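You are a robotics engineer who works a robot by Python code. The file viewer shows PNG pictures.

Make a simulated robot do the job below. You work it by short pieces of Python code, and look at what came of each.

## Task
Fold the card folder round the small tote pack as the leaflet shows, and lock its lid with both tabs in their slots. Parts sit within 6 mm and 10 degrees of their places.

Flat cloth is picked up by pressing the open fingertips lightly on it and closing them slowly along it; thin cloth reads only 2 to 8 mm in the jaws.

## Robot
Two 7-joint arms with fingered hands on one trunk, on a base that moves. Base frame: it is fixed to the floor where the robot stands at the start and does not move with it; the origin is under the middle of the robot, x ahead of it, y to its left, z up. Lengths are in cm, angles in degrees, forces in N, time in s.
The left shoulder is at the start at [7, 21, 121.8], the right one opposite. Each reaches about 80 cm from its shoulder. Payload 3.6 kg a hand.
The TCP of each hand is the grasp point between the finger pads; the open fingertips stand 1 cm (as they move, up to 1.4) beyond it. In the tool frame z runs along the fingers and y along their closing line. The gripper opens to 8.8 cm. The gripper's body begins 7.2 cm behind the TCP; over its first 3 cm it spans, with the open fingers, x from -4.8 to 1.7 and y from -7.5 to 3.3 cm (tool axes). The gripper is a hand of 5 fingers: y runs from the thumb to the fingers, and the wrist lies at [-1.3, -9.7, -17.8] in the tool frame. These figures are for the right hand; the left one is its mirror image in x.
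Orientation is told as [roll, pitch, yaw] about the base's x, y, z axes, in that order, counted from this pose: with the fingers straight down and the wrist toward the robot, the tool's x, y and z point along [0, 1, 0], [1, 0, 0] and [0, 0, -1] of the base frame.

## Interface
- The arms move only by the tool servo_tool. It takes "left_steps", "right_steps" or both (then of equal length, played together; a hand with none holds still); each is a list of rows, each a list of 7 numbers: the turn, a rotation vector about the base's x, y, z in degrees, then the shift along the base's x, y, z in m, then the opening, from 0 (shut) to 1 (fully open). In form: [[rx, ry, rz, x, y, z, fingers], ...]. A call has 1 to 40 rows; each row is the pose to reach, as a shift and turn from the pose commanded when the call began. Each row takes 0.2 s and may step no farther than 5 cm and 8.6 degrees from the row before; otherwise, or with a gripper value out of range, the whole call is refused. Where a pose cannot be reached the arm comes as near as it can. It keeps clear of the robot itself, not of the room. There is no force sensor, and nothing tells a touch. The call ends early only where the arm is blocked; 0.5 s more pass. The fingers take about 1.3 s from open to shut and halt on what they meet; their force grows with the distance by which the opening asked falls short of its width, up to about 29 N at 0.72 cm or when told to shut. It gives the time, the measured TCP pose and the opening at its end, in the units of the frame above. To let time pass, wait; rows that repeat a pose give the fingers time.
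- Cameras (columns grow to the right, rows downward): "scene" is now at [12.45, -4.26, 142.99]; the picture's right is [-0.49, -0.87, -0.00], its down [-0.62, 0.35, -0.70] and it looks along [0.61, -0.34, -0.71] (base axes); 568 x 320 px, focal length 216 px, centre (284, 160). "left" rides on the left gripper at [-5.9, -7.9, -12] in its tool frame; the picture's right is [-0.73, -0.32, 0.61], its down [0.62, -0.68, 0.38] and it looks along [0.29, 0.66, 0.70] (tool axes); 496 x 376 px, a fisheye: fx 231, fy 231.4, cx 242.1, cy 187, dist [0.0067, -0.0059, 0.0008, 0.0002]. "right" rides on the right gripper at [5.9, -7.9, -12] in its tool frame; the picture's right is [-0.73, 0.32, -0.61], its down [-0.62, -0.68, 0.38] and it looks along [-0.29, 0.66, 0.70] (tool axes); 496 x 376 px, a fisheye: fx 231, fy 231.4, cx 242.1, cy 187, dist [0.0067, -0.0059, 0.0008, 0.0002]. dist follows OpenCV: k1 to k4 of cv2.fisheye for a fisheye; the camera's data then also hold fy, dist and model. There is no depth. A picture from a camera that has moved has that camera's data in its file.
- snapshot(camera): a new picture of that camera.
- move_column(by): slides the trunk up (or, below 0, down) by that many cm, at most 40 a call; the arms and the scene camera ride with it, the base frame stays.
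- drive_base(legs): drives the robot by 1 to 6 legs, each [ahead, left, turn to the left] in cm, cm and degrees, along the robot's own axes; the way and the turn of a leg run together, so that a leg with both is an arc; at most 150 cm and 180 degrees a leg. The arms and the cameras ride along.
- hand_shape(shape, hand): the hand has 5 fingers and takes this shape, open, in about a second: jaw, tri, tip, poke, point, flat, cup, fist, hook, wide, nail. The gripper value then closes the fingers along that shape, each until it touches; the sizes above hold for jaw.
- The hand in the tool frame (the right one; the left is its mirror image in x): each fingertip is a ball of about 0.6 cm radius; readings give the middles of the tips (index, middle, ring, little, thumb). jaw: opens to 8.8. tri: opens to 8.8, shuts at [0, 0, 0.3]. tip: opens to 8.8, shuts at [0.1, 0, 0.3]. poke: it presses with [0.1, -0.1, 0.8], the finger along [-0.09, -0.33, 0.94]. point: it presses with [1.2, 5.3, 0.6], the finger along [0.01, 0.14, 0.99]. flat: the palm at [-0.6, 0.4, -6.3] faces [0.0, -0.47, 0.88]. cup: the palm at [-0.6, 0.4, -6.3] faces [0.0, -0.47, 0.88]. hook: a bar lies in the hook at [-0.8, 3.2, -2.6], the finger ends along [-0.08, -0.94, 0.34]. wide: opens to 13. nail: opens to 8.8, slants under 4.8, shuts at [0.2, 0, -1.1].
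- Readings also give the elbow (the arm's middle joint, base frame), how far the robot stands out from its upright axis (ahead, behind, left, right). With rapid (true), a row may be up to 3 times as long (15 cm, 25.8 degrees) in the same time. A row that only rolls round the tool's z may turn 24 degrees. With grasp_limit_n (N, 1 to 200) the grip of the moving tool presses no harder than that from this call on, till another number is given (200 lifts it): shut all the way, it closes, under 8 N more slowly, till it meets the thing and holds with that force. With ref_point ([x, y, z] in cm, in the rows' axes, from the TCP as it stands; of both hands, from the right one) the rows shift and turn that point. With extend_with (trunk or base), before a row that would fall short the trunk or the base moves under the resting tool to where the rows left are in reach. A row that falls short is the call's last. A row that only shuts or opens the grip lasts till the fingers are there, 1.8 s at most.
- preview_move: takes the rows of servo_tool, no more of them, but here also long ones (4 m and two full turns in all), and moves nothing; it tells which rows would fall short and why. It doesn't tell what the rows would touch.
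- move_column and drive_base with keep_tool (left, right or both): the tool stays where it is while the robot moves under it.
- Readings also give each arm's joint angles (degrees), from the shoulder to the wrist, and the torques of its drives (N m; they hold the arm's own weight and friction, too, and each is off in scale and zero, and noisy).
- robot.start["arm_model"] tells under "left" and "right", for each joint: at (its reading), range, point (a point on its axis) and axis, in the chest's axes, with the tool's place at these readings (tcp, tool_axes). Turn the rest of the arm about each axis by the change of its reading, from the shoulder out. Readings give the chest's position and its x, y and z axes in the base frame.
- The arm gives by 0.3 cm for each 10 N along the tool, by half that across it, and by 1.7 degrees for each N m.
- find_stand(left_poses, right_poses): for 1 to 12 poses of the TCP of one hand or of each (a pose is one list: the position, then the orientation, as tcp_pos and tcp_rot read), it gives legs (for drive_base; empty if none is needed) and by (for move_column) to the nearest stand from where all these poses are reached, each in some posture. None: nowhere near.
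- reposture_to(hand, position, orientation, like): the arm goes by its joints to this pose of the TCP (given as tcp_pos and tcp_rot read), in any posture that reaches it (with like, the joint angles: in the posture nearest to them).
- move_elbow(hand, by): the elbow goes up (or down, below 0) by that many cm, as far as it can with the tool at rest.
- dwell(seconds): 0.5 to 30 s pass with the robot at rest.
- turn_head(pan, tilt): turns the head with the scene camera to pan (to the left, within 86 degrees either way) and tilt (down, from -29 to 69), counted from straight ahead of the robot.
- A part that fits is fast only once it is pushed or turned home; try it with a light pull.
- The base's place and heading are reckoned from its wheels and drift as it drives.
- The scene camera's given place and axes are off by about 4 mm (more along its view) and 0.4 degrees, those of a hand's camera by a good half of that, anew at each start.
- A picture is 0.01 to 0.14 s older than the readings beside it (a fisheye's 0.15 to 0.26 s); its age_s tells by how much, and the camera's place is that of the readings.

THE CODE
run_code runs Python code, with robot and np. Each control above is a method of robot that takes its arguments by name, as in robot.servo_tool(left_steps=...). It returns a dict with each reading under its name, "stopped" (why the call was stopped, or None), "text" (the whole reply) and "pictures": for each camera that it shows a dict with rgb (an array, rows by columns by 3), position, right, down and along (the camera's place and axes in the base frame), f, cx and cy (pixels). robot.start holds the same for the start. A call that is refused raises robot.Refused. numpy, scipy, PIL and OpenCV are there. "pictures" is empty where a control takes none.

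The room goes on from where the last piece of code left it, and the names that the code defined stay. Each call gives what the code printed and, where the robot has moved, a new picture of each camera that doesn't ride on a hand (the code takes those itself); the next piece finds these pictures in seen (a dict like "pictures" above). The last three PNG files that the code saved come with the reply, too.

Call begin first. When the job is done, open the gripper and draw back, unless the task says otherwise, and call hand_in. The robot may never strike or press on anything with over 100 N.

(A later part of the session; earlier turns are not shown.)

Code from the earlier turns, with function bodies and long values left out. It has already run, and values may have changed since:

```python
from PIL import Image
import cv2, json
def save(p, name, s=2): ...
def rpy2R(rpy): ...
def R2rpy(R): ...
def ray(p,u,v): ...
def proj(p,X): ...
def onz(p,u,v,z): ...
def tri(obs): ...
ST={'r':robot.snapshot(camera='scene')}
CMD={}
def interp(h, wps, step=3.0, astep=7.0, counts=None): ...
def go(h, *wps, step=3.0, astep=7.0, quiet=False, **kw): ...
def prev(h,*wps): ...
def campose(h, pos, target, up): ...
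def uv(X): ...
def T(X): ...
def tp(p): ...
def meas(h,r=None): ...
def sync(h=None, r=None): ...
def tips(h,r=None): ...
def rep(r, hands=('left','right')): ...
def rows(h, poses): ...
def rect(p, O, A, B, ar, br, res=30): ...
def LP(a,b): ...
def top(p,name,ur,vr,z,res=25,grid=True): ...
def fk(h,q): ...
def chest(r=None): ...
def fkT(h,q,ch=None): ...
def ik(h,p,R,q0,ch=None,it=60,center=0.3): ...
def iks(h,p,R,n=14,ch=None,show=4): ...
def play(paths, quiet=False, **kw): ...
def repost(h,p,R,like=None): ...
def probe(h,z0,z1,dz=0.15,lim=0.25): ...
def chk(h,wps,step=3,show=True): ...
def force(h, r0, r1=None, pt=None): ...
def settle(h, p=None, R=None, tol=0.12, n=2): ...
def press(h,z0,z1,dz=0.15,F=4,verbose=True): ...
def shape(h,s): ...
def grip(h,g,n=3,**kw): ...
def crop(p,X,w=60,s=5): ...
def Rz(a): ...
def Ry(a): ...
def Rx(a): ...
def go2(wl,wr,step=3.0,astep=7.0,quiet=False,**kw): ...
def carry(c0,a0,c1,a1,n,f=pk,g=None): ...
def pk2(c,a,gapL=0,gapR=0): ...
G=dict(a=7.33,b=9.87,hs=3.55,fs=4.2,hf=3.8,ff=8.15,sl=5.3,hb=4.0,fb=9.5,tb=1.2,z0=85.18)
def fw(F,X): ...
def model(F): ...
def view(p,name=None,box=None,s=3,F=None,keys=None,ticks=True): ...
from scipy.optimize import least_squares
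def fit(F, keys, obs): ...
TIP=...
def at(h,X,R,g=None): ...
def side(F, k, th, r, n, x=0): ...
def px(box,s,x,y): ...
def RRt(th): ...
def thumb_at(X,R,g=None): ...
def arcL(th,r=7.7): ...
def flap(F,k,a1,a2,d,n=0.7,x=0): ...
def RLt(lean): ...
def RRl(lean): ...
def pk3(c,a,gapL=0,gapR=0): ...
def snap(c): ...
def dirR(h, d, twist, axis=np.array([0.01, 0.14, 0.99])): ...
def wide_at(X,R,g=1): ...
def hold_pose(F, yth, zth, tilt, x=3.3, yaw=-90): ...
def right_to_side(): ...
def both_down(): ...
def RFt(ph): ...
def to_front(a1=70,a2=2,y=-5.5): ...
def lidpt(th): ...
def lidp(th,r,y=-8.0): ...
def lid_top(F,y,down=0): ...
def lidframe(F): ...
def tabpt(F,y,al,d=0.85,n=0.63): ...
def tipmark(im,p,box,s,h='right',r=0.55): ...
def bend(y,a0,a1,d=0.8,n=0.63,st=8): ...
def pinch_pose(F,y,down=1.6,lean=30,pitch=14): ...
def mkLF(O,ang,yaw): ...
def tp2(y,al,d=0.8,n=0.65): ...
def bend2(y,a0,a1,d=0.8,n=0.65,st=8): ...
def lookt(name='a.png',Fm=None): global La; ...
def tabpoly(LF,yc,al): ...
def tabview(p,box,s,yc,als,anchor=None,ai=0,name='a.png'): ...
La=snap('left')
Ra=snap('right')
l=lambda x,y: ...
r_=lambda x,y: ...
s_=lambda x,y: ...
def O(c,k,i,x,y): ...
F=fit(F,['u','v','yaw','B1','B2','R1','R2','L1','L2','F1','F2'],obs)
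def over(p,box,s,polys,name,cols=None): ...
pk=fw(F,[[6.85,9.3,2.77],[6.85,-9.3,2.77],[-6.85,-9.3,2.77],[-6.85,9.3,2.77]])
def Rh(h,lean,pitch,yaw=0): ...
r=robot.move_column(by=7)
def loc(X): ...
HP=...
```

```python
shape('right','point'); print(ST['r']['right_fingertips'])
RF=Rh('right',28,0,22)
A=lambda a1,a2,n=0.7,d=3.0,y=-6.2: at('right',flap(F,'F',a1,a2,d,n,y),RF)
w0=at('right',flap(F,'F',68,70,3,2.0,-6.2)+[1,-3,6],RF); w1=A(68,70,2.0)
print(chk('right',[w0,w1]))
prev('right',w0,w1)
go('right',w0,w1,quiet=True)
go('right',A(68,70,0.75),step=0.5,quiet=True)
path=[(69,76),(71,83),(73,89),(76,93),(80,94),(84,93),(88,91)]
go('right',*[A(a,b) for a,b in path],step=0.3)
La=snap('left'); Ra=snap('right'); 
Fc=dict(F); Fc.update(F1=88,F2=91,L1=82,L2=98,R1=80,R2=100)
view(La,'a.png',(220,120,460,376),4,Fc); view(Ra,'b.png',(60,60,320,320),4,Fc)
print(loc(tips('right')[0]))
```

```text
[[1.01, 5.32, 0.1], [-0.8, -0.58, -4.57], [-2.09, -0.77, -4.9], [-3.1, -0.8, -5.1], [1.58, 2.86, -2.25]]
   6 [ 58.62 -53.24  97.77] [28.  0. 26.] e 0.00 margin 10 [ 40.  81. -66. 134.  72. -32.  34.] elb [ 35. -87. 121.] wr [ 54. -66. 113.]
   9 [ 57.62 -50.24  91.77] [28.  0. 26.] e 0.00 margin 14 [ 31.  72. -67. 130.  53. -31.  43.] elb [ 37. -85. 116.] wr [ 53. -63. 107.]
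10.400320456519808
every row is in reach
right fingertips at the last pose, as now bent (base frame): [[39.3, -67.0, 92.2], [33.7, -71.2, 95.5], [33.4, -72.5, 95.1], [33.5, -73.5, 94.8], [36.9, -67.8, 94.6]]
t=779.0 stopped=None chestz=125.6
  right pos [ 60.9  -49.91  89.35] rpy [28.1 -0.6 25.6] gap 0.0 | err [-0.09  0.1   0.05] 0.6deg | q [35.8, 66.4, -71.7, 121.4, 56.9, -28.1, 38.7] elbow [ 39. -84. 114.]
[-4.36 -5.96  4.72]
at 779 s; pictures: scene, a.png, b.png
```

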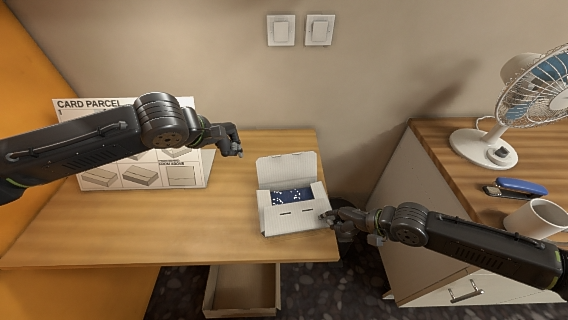

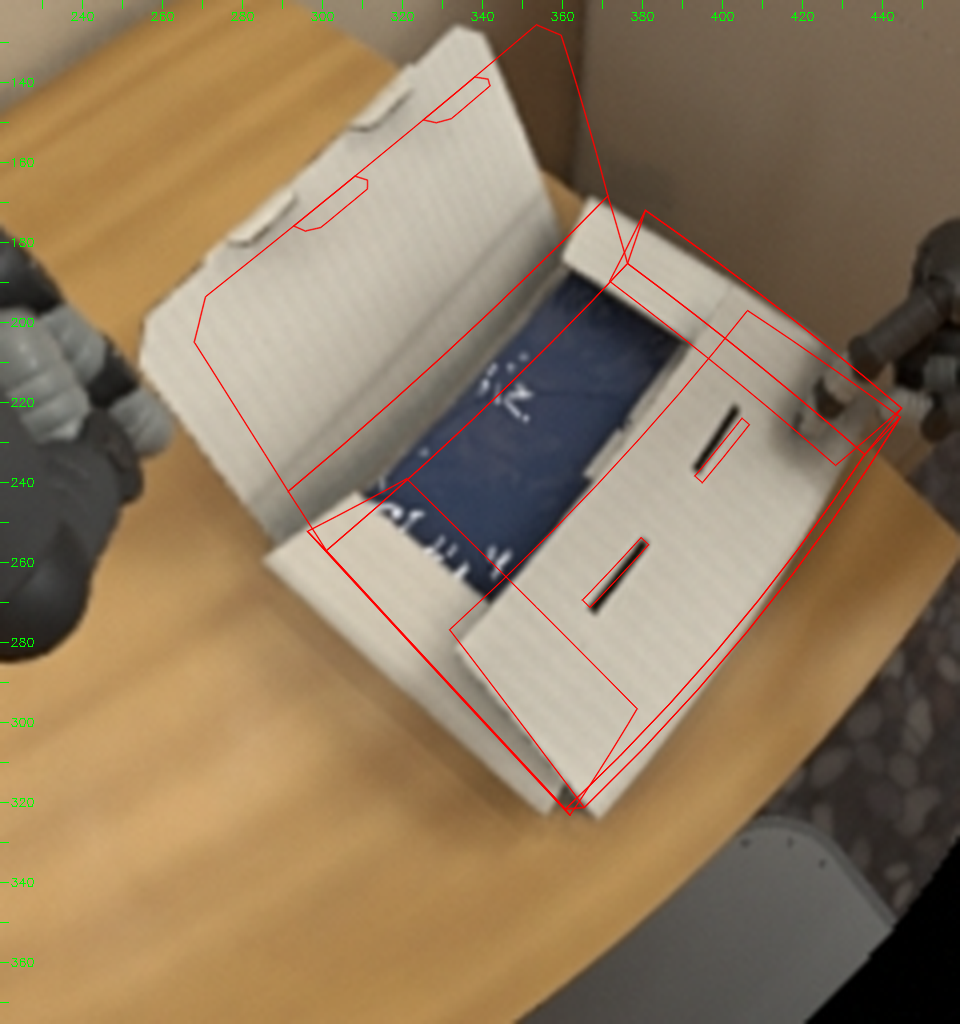

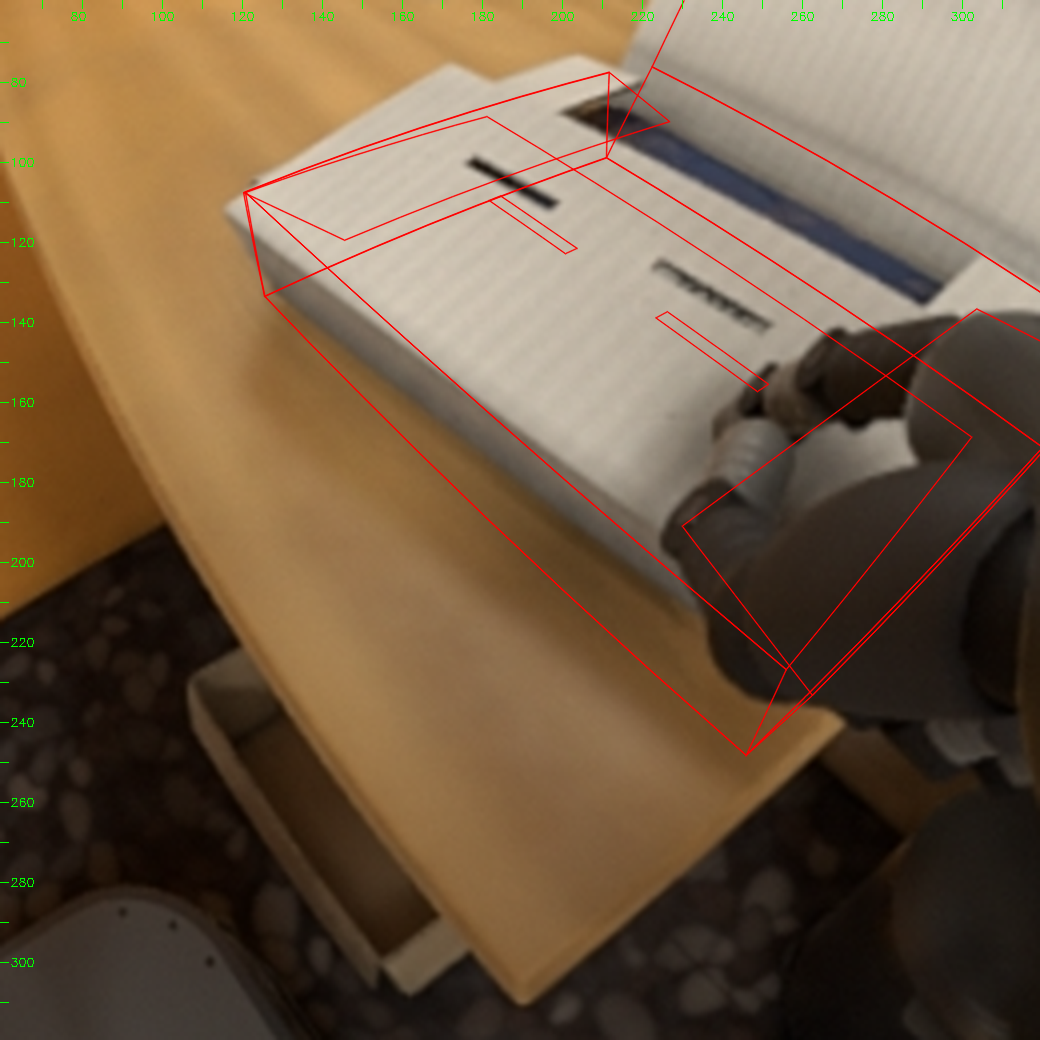

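```python
b1=(220,120,460,376); b2=(60,60,320,320)
l=lambda x,y:(La,)+px(b1,4,x,y); r_=lambda x,y:(Ra,)+px(b2,4,x,y)
G['sl']
def slots(F):
    M=model(F); return {k:[(M[k][0]+M[k][1])/2,(M[k][2]+M[k][3])/2] for k in ('SL','SR')}
_model=model
def model2(F):
    M=_model(F)
    for k in ('SL','SR'): M[k+'e']=np.array([(M[k][0]+M[k][1])/2,(M[k][2]+M[k][3])/2])
    return M
def fit(F,keys,obs,prior=None):
    def res(x):
        F2=dict(F); F2.update(zip(keys,x)); M=model2(F2)
        r=[proj(p,M[k][i])-[a,b] for p,k,i,a,b in obs]
        if prior: r.append(np.array([(F2[k]-v)/s for k,(v,s) in prior.items()]))
        return np.concatenate(r)
    o=least_squares(res,[F[k] for k in keys]); F2=dict(F); F2.update(zip(keys,map(float,o.x)))
    print({k:round(F2[k],2) for k in keys},'res',np.round(o.fun,1)); return F2
obs=[O(l,'Bf',1,139,361),O(l,'Bf',2,144,322),O(l,'Bf',3,458,25),O(l,'Bf',4,485,33),O(l,'Lw',2,263,563),O(l,'Lw',1,548,816),O(l,'Lf',2,359,492),O(l,'Rw',2,590,196),O(l,'Rf',2,563,259),
 O(l,'Fw',1,599,819),O(l,'Ff',1,455,651),O(l,'SLe',0,592,611),O(l,'SLe',1,646,541),O(l,'SRe',0,696,470),O(l,'SRe',1,737,407),
 O(r_,'Fw',1,222,211),O(r_,'Ff',1,451,62),O(r_,'SLe',0,468,160),O(r_,'SLe',1,557,207),O(r_,'SRe',0,655,263),O(r_,'SRe',1,771,329),O(r_,'Lw',2,578,53),O(r_,'Rf',2,980,256)]
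F=fit(Fc,['u','v','yaw','B1','R1','R2','L1','L2','F1','F2'],obs)
view(La,'a.png',b1,4,F); view(Ra,'b.png',b2,4,F); print(loc(tips('right')[0]))
```

```text
{'u': 70.57, 'v': -39.51, 'yaw': 9.14, 'B1': 61.93, 'R1': 74.68, 'R2': 97.03, 'L1': 73.08, 'L2': 98.32, 'F1': 69.24, 'F2': 93.99} res [-0.1  1.2  0.4 -0.5 -0.2  0.5 -0.4  0.5 -0.  -1.1  0.3  0.8 -0.7  0.5 -0.   0.6 -0.4  0.8 -0.3  0.2  0.4  0.   0.2  0.5  0.3  0.3  0.2  0.8  0.5  0.5  0.7
 -0.4 -0.1 -0.2  1.  -0.1  0.2 -0.1  0.8  0.2 -0.3  0.2  0.6  0.7  0.9 -0. ]
[-6.34 -6.18  4.72]
at 779 s; pictures: a.png, b.png
```

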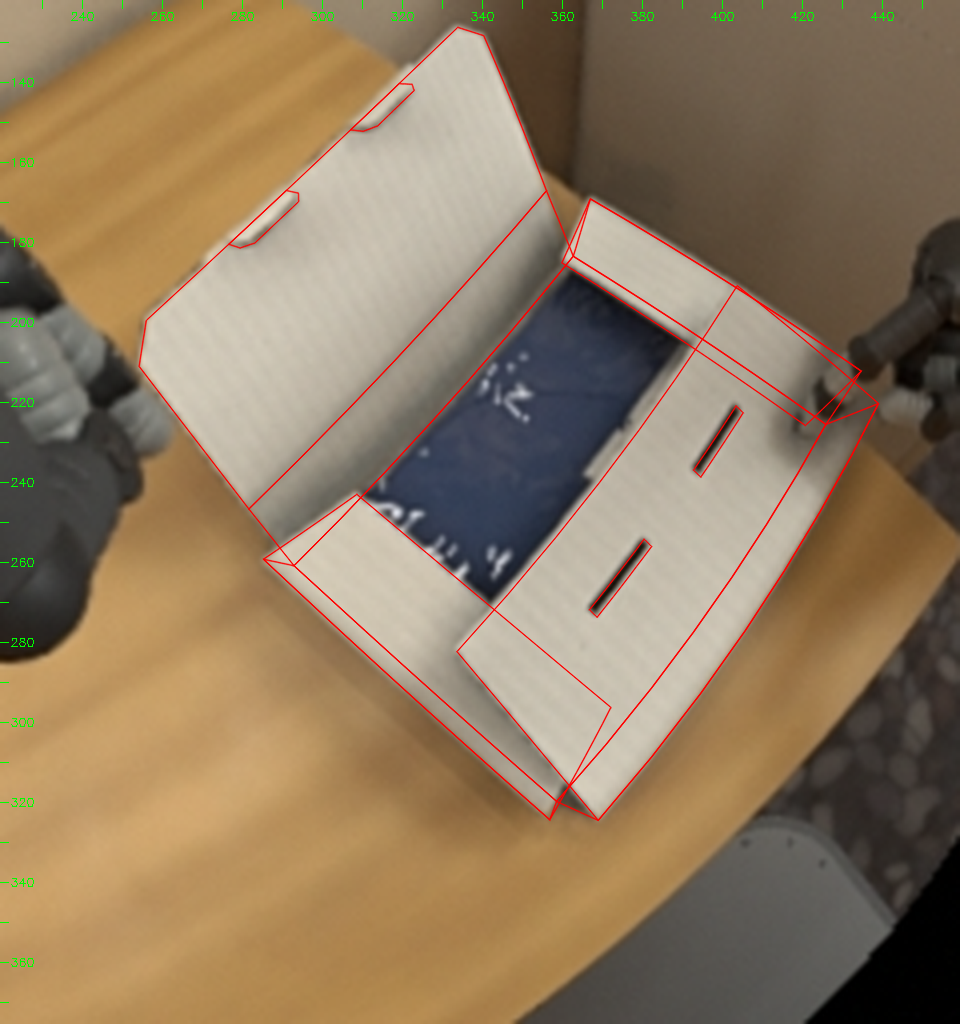

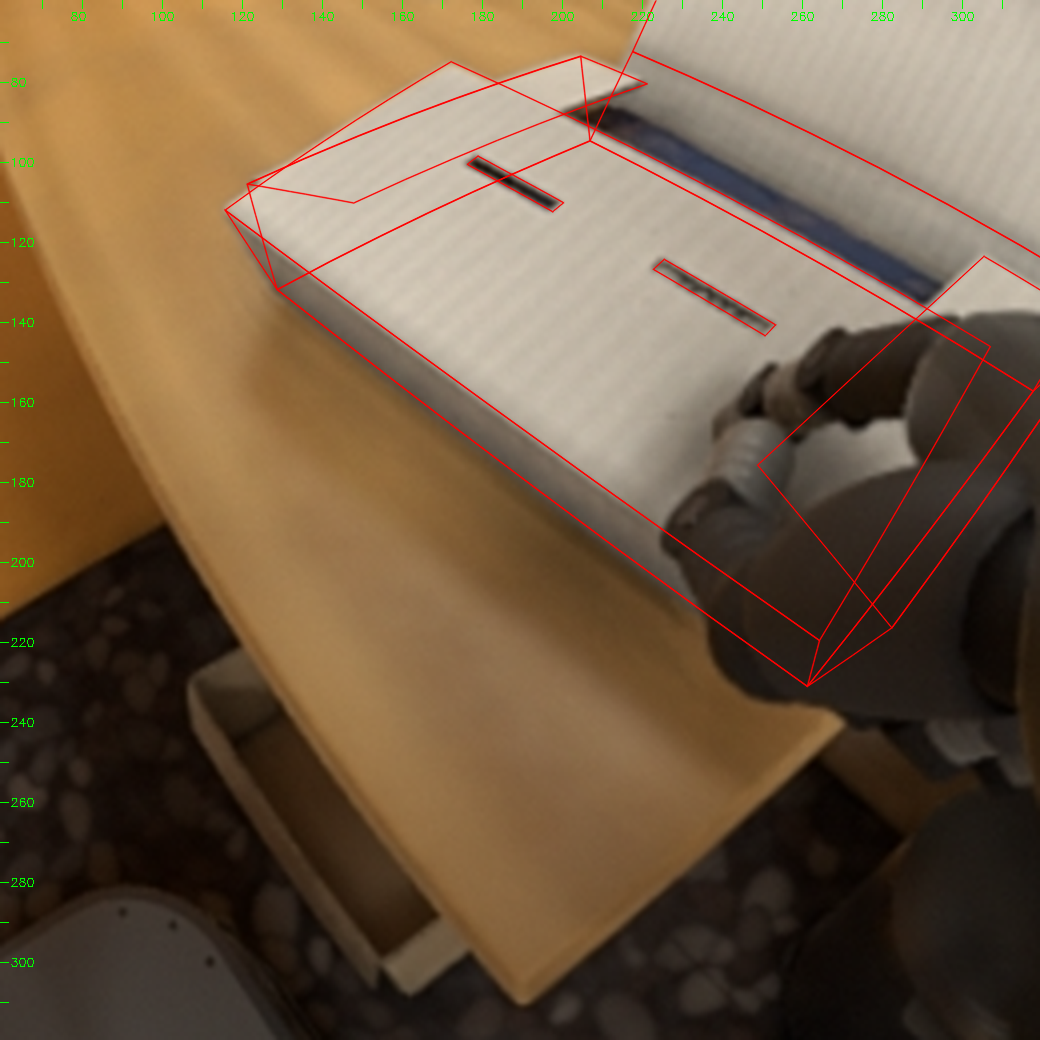

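```python
shape('left','wide'); print(ST['r']['left_fingertips'])
for g in (0.9,0.8):
    grip('left',g,3); print(g,ST['r']['left_fingertips'])
grip('left',1.0,3)
```

```text
[[-0.29, 6.81, -1.05], [1.01, 6.91, -1.02], [2.33, 6.69, -1.08], [3.77, 5.89, -2.45], [-0.12, -6.72, -0.84]]
0.9 [[-0.51, 6.38, -0.62], [0.99, 6.5, -0.58], [2.28, 6.49, -0.86], [3.68, 5.94, -2.44], [0.01, -6.62, -0.72]]
0.8 [[-0.6, 5.75, -0.33], [1.02, 5.79, -0.04], [2.35, 5.86, -0.49], [3.67, 5.59, -2.18], [-0.05, -5.78, -0.28]]
at 785 s; pictures: scene
```

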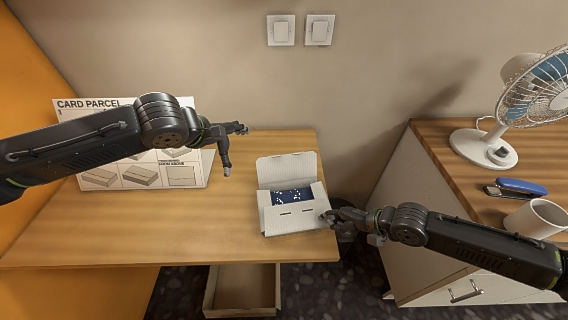

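```python
print(ST['r']['left_fingertips'])
h0=hold_pose(F,9.0,13.0,0,x=2.5); h1=hold_pose(F,7.1,7.5,0); h2=hold_pose(F,7.1,5.3,0)
hm=(np.array([73,-29,106.]),Rz(-40)@rpy2R([-10,0,0]),1)
print(chk('left',[hm,h0,h1,h2])); prev('left',hm,h0,h1,h2)
```

```text
[[-0.52, 6.95, -1.23], [0.99, 7.1, -1.12], [2.34, 7.11, -1.43], [3.81, 6.4, -2.96], [0.02, -6.99, -1.3]]
   3 [ 73. -29. 106.] [-10.   0. -40.] e 0.00 margin 28 [ 83.  47. -86. 110.  77. -53.  30.] elb [ 53.   5. 123.] wr [ 68. -19. 123.]
   9 [ 72.69 -37.23  96.88] [  0.   0. -81.] e 0.00 margin 29 [ 72.  29. -85.  92.  87. -52. -23.] elb [ 57.  -3. 117.] wr [ 72. -27. 115.]
   11 [ 73.78 -38.98  91.38] [  0.   0. -81.] e 0.00 margin 31 [ 65.  23. -84.  82.  85. -50. -28.] elb [ 57.  -6. 114.] wr [ 73. -29. 109.]
   12 [ 73.78 -38.98  89.18] [  0.   0. -81.] e 0.00 margin 32 [ 62.  22. -83.  80.  83. -49. -31.] elb [ 56.  -6. 112.] wr [ 73. -29. 107.]
23.980977258807663
every row is in reach
left fingertips at the last pose, as now bent (base frame): [[51.3, -70.7, 90.4], [52.8, -71.2, 90.3], [54.0, -71.5, 90.6], [55.7, -71.1, 92.2], [55.0, -57.2, 90.5]]
at 785 s; pictures: scene
```

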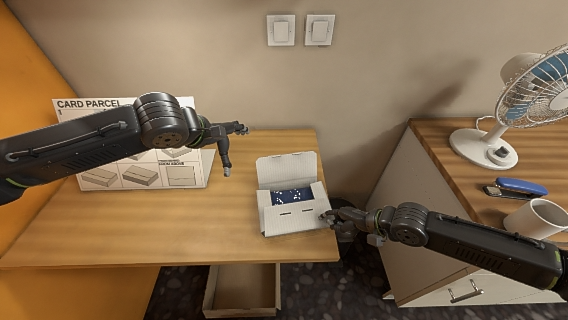

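```python
go('left',hm,h0,h1,quiet=True); go('left',h2,step=0.7)
La=snap('left'); Ra=snap('right')
view(La,'a.png',(0,0,496,376),2,F); view(Ra,'b.png',(100,0,400,240),4)
print(loc(tips('left')))
```

```text
t=790.9 stopped=None chestz=125.2
  left pos [ 73.77 -38.88  89.24] rpy [  0.3  -0.1 -80.9] gap 12.9 | err [-0.01  0.09  0.06] 0.3deg | q [67.6, 23.6, -90.4, 81.6, 88.0, -43.9, -29.2] elbow [ 56.  -6. 114.]
[[ 2.73 -6.84  5.3 ]
 [ 4.24 -6.99  5.2 ]
 [ 5.58 -7.    5.51]
 [ 7.05 -6.29  7.05]
 [ 3.28  7.1   5.35]]
at 791 s; pictures: scene, a.png, b.png
```

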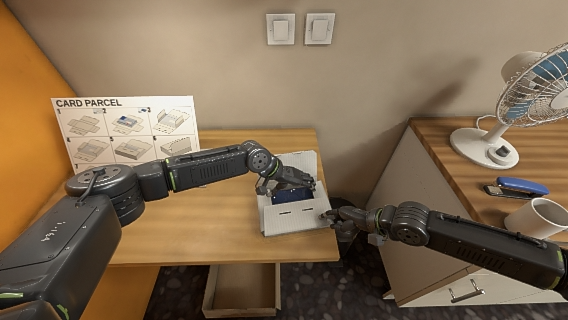

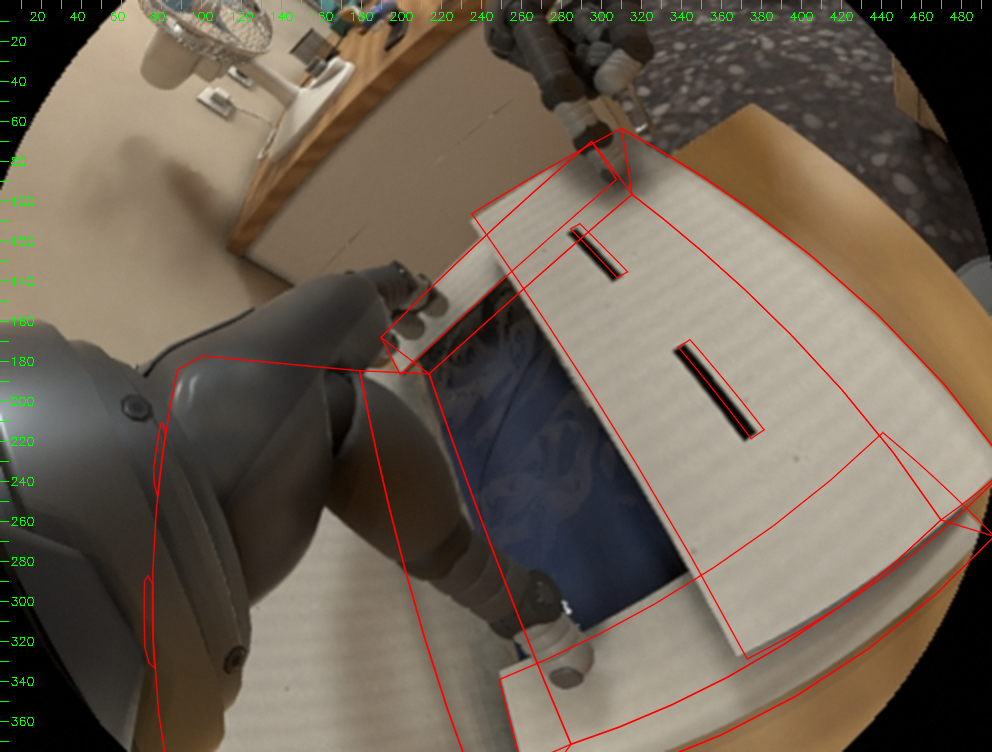

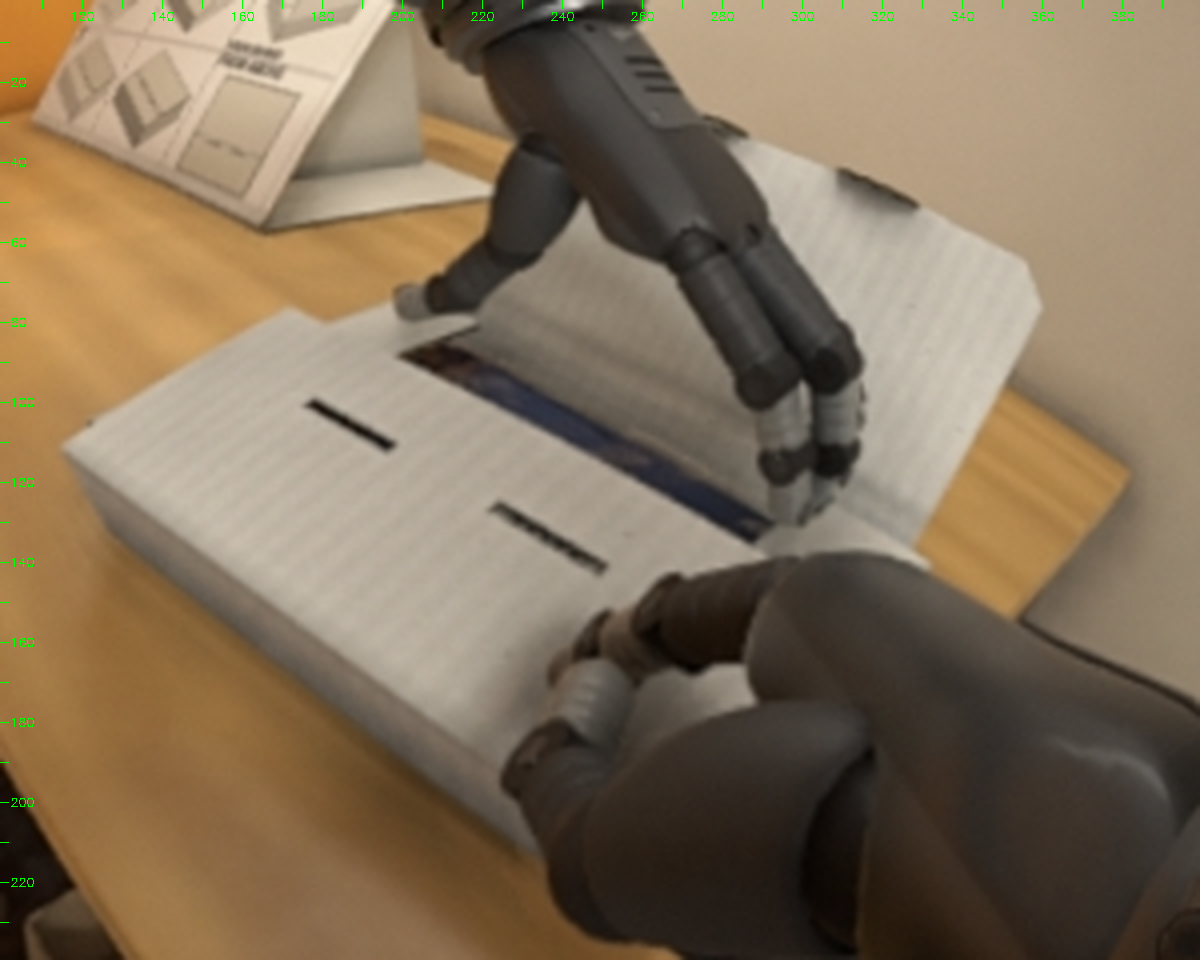

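```python
go('left',hold_pose(F,7.0,4.25,0),step=0.35,quiet=True)
go('right',A(69,88,0.7,2.6),A(68,78,0.7,2.6),A(68,70,1.0,2.6),step=0.4,quiet=True)
La=snap('left'); Ra=snap('right')
Fc=dict(F); Fc.update(F1=68,F2=72,L1=75,L2=104,R1=75,R2=104)
view(La,'a.png',(160,40,496,376),3,Fc); view(Ra,'b.png',(100,0,400,240),4,Fc)
print(loc(tips('left')))
```

```text
[[ 2.85 -6.95  4.26]
 [ 4.3  -7.08  4.18]
 [ 5.7  -7.1   4.47]
 [ 7.28 -6.61  6.28]
 [ 3.45  7.09  4.36]]
at 795 s; pictures: scene, a.png, b.png
```

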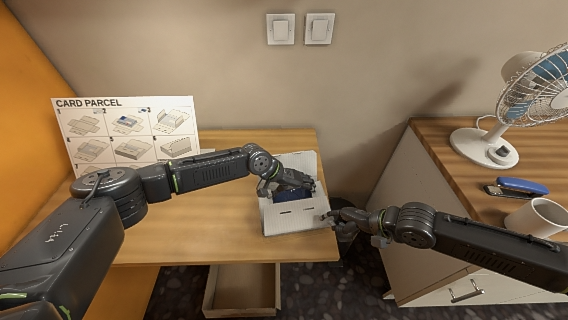

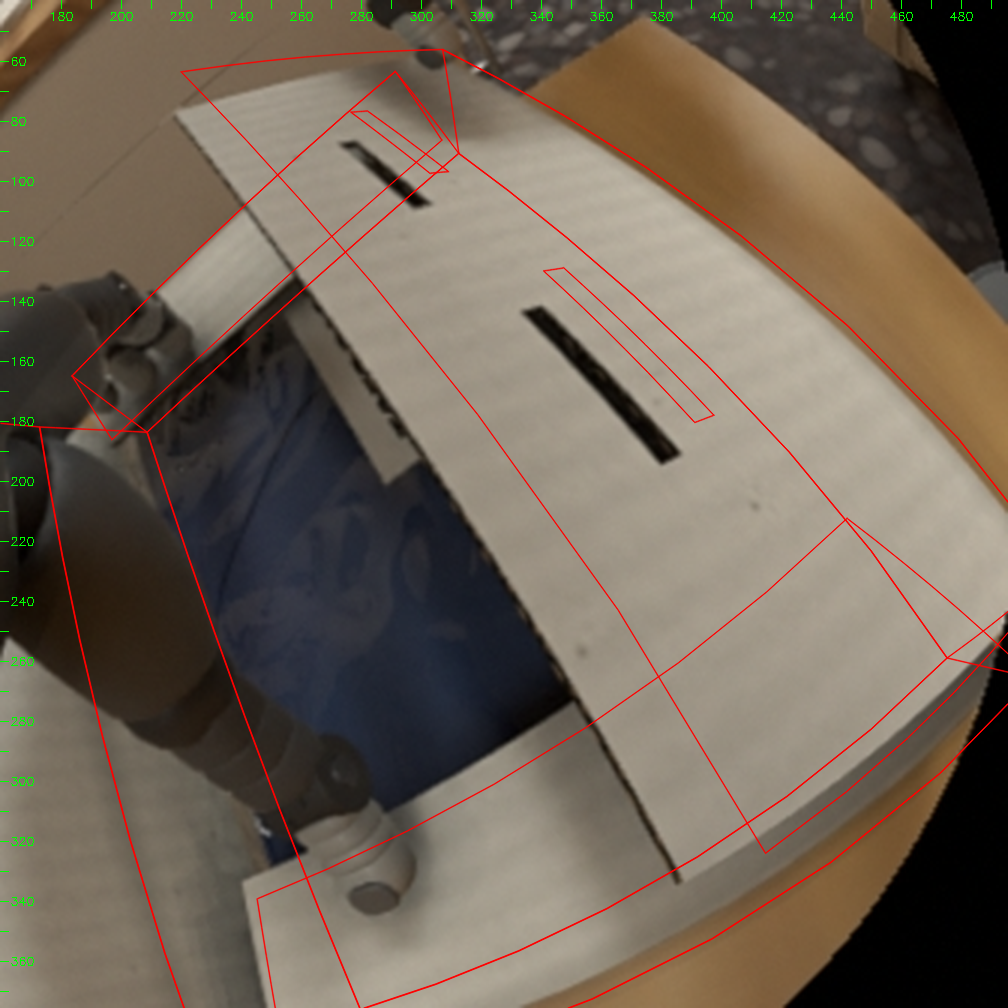

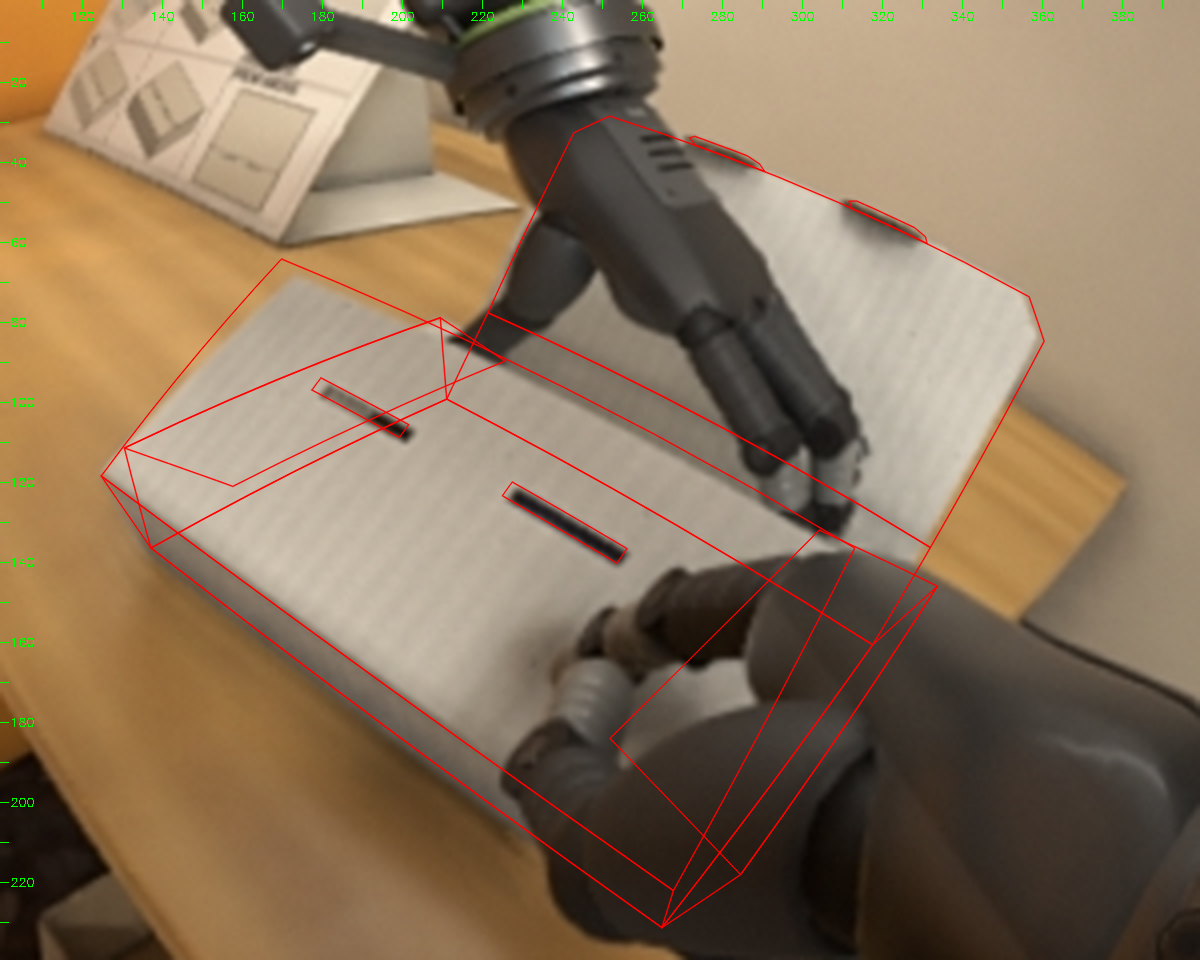

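```python
RH=CMD['left'][1].copy()
def hw(g,zt,y=0.0,x=3.3):
    zz=np.interp(g,[0.8,0.85,0.9,0.95,1.0],[-0.2,-0.42,-0.66,-0.95,-1.27])
    return (fw(F,[x,y,zt])-RH@[0,0,zz],RH,g)
print(loc(CMD['left'][0]),loc(hw(1,4.25)[0]))
play({'left':[hw(0.96,4.25,-0.08),hw(0.96,4.25,-0.08),hw(0.92,4.25,-0.08),hw(0.92,4.25,-0.08),hw(0.88,4.25,-0.08),hw(0.88,4.25,-0.08),hw(0.84,4.25,-0.08),hw(0.84,4.25,-0.08),hw(0.84,4.25,-0.08)]})
La=snap('left'); Ra=snap('right'); Sa=snap('scene')
Fc=dict(F); Fc.update(F1=68,F2=79,L1=90,L2=90,R1=90,R2=90)
view(La,'a.png',(160,40,496,376),3,Fc); view(Sa,'b.png',(240,135,350,250),8,Fc)
print(loc(tips('left')))
```

```text
[ 3.25 -0.08  2.95] [ 3.3  -0.    2.98]
t=797.7 stopped=None chestz=125.2
  left pos [ 73.77 -39.01  89.07] rpy [  0.3  -0.1 -80.9] gap 10.91 | err [-0.07  0.05  0.02] 0.3deg | q [67.2, 23.3, -90.0, 81.1, 87.9, -43.9, -29.6] elbow [ 57.  -6. 114.]
[[ 2.77 -6.02  4.25]
 [ 4.14 -6.05  4.21]
 [ 5.53 -6.18  4.57]
 [ 6.82 -5.74  6.15]
 [ 3.35  6.02  4.37]]
at 798 s; pictures: scene, a.png, b.png
```

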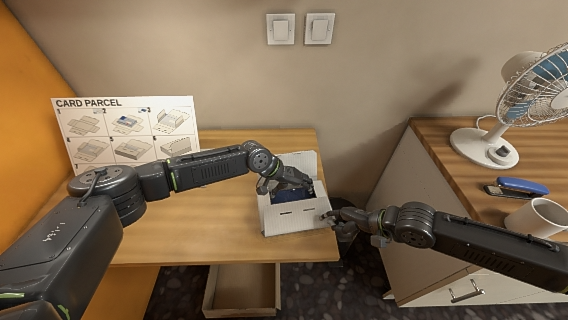

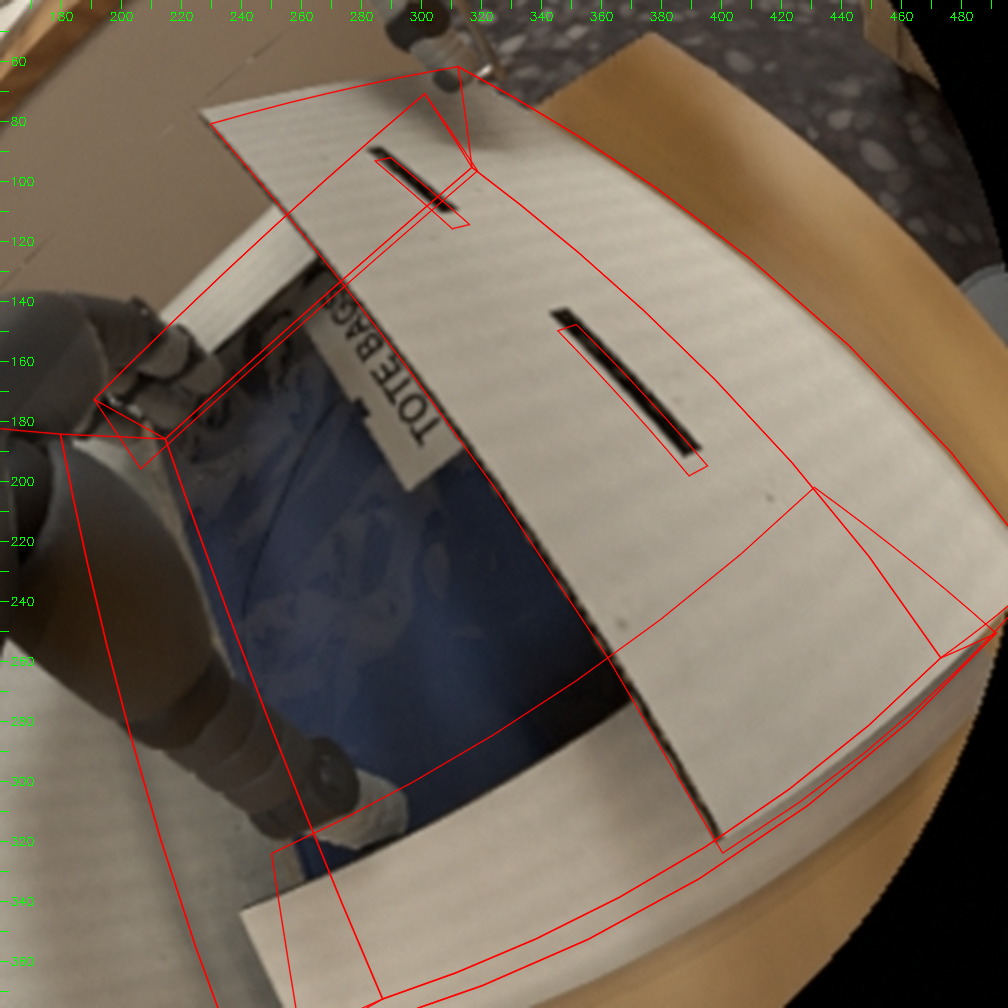

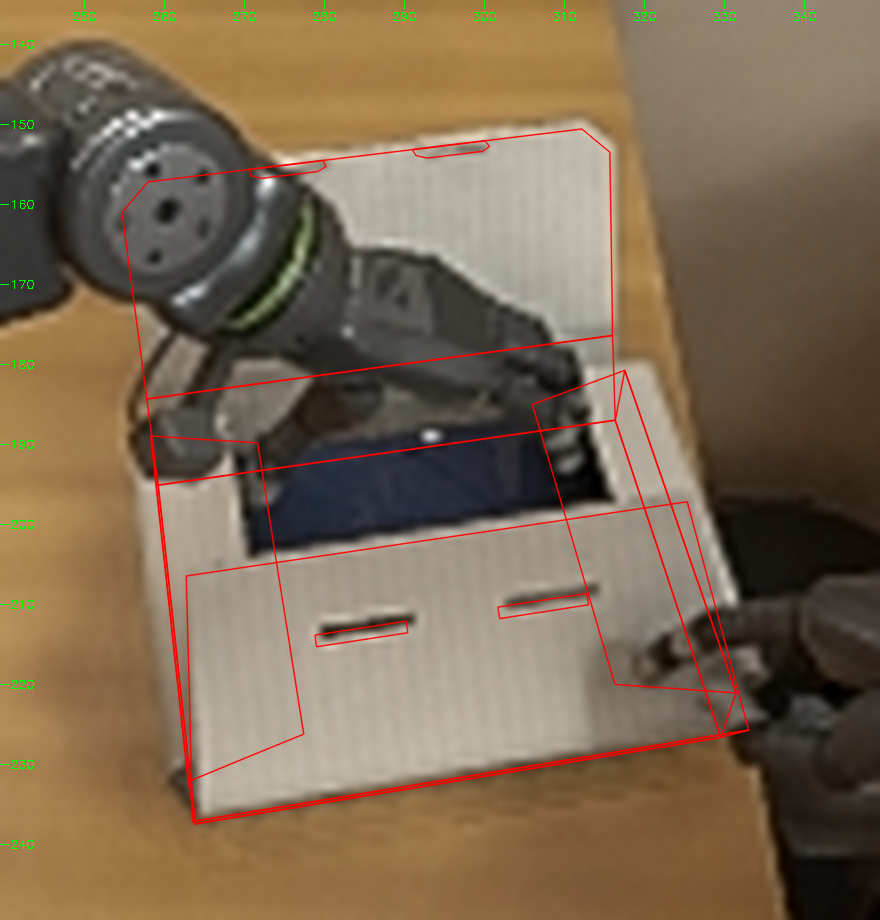

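```python
play({'left':[hw(0.78,4.5,-0.08)]*3},quiet=True)
go('left',hw(0.78,8,0),hw(0.78,12,2,2.5),step=1.0,quiet=True)
go('right',at('right',flap(F,'F',68,70,3,2.0,-6.2)+[1,-3,6],RF),quiet=True)
OVL=(np.array([72,-26,102.]),rpy2R([-20,0,-10]),0.5); OVR=(np.array([70,-58,102.]),rpy2R([25,0,15]),None)
go('left',(hm[0],hm[1],0.7),OVL,quiet=True); go('right',OVR,quiet=True)
La=snap('left'); Ra=snap('right')
Fc=dict(F); Fc.update(F1=68,F2=79,L1=73,L2=76,R1=70,R2=76)
b1=(220,80,480,350); b2=(0,70,250,340)
view(La,'a.png',b1,4); view(Ra,'b.png',b2,4)
```

```text
at 807 s; pictures: scene, a.png, b.png
```

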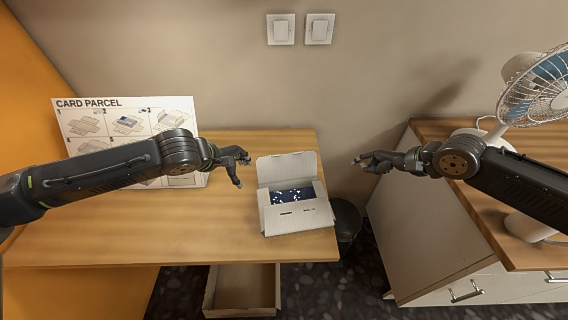

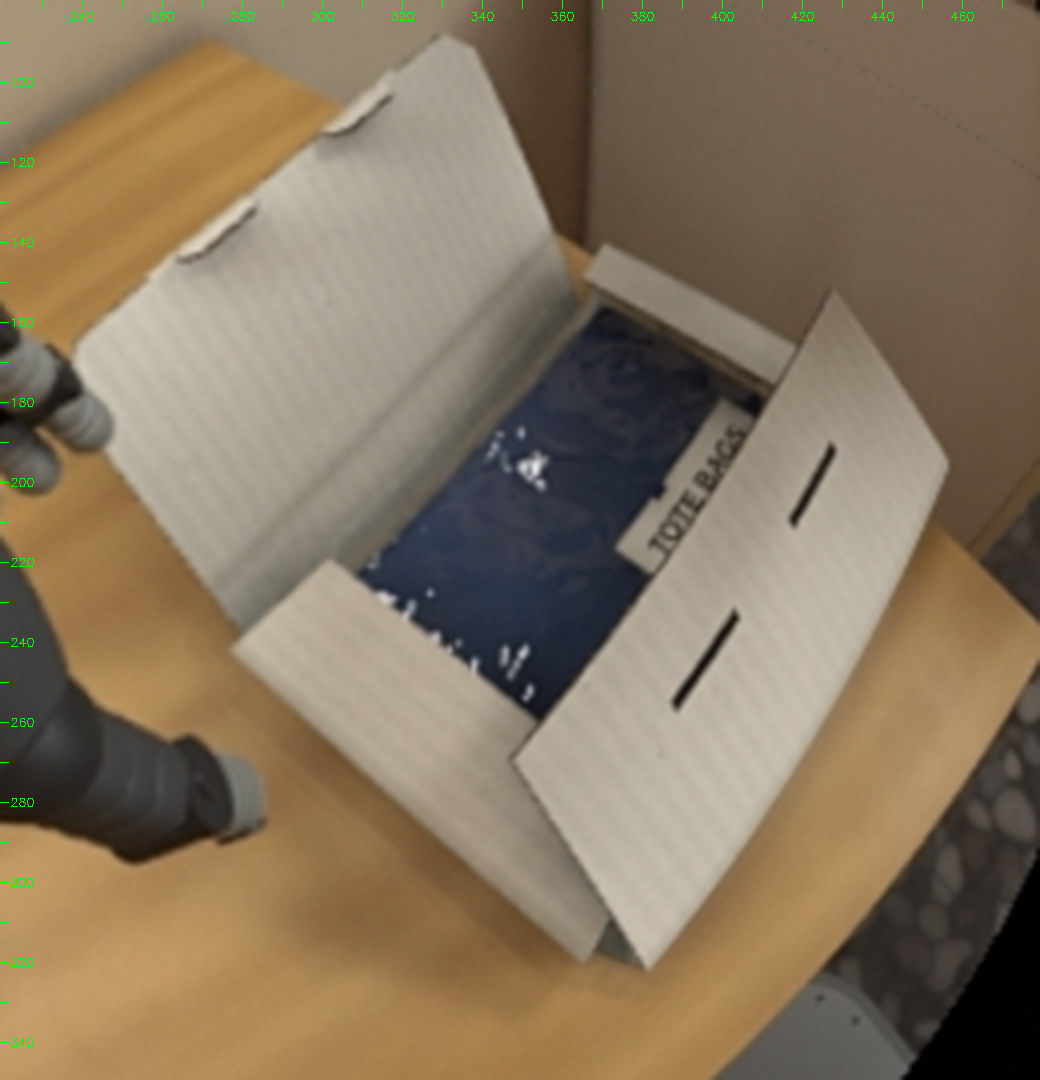

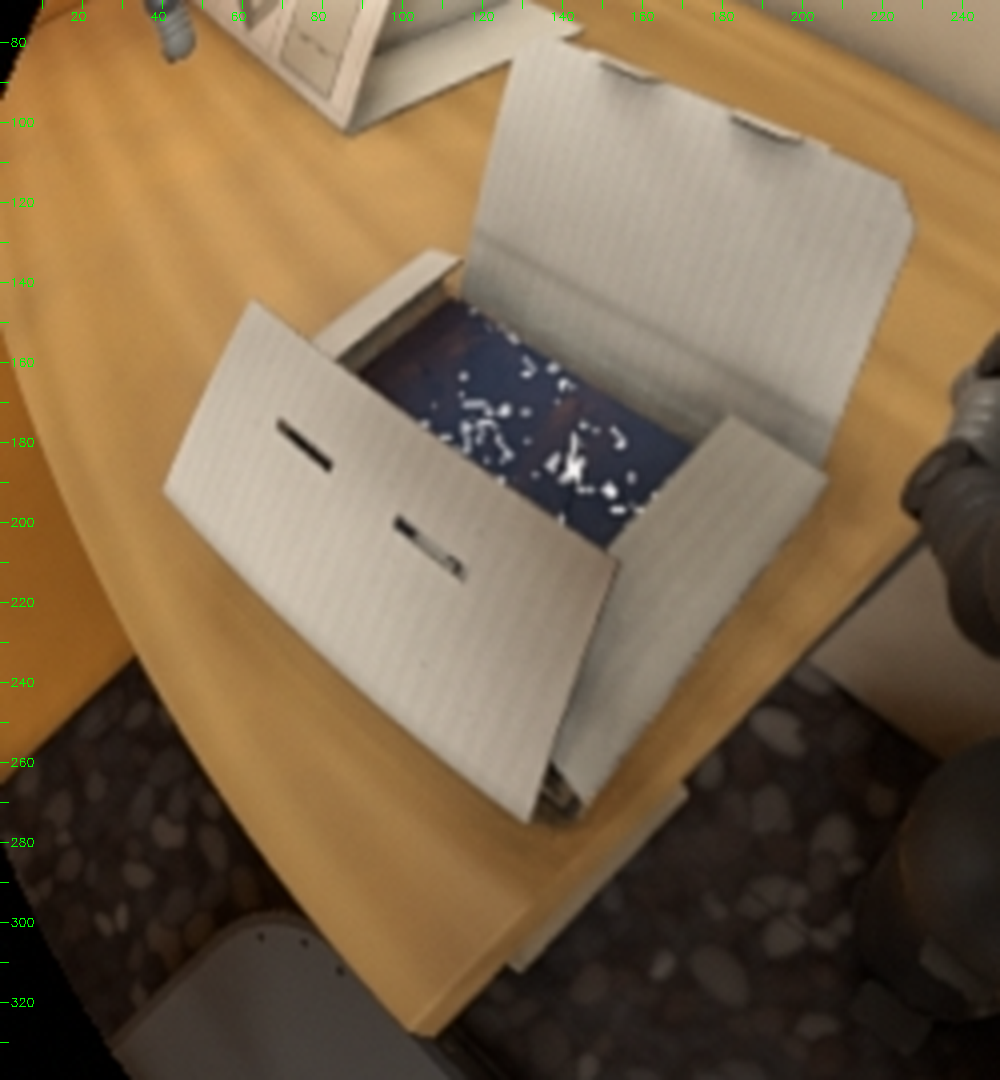

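```python
l=lambda x,y:(La,)+px(b1,4,x,y); r_=lambda x,y:(Ra,)+px(b2,4,x,y)
obs=[O(l,'Bf',2,76,343),O(l,'Bf',3,441,34),O(l,'Bf',4,472,47),O(l,'Lw',2,230,650),O(l,'Lw',1,585,964),O(l,'Lf',2,330,558),O(l,'Rw',2,606,242),O(l,'Rf',2,584,274),
 O(l,'Fw',1,649,971),O(l,'Fw',2,950,464),O(l,'Ff',1,511,761),O(l,'Ff',2,833,288),O(l,'SLe',0,675,708),O(l,'SLe',1,737,612),O(l,'SRe',0,792,524),O(l,'SRe',1,833,447),O(l,'Bf',0,210,590),
 O(r_,'Fw',1,162,490),O(r_,'Fw',2,528,824),O(r_,'Ff',1,252,298),O(r_,'Ff',2,619,561),O(r_,'SLe',0,279,423),O(r_,'SLe',1,331,467),O(r_,'SRe',0,396,520),O(r_,'SRe',1,466,575),O(r_,'Lw',2,432,249),O(r_,'Lf',2,464,259),O(r_,'Rf',2,730,414),O(r_,'Rw',2,828,482),O(r_,'Rw',1,586,808),O(r_,'Bf',3,901,182),O(r_,'Bf',4,915,228),O(r_,'Bf',0,473,232)]
F=fit(Fc,['u','v','yaw','B1','B2','R1','R2','L1','L2','F1','F2'],obs)
```

```text
{'u': 70.94, 'v': -39.62, 'yaw': 9.17, 'B1': 61.37, 'B2': 4.37, 'R1': 73.05, 'R2': 78.9, 'L1': 74.83, 'L2': 80.01, 'F1': 69.32, 'F2': 72.29} res [-0.9 -0.1 -0.6 -0.1 -0.7 -0.1 -1.  -1.8 -0.5 -1.1 -1.  -1.  -1.4 -0.7 -1.  -0.9 -2.  -2.1 -1.6 -1.4 -0.7 -1.5 -0.8 -1.  -1.7 -2.  -1.3 -1.3 -1.6 -1.2 -1.1
 -1.3 -0.8 -0.9 -1.2  1.8 -0.6  0.9 -2.2  1.5 -1.6  1.7 -1.8  1.5 -1.4  1.9 -1.7  1.5 -1.   1.6 -2.   1.1 -2.2  1.8 -0.2  1.2 -0.1  0.3 -1.3  1.4 -1.9  1.6
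 -1.2  1.1 -1.5  1.3]
at 807 s; pictures: none, as the robot has not moved
```

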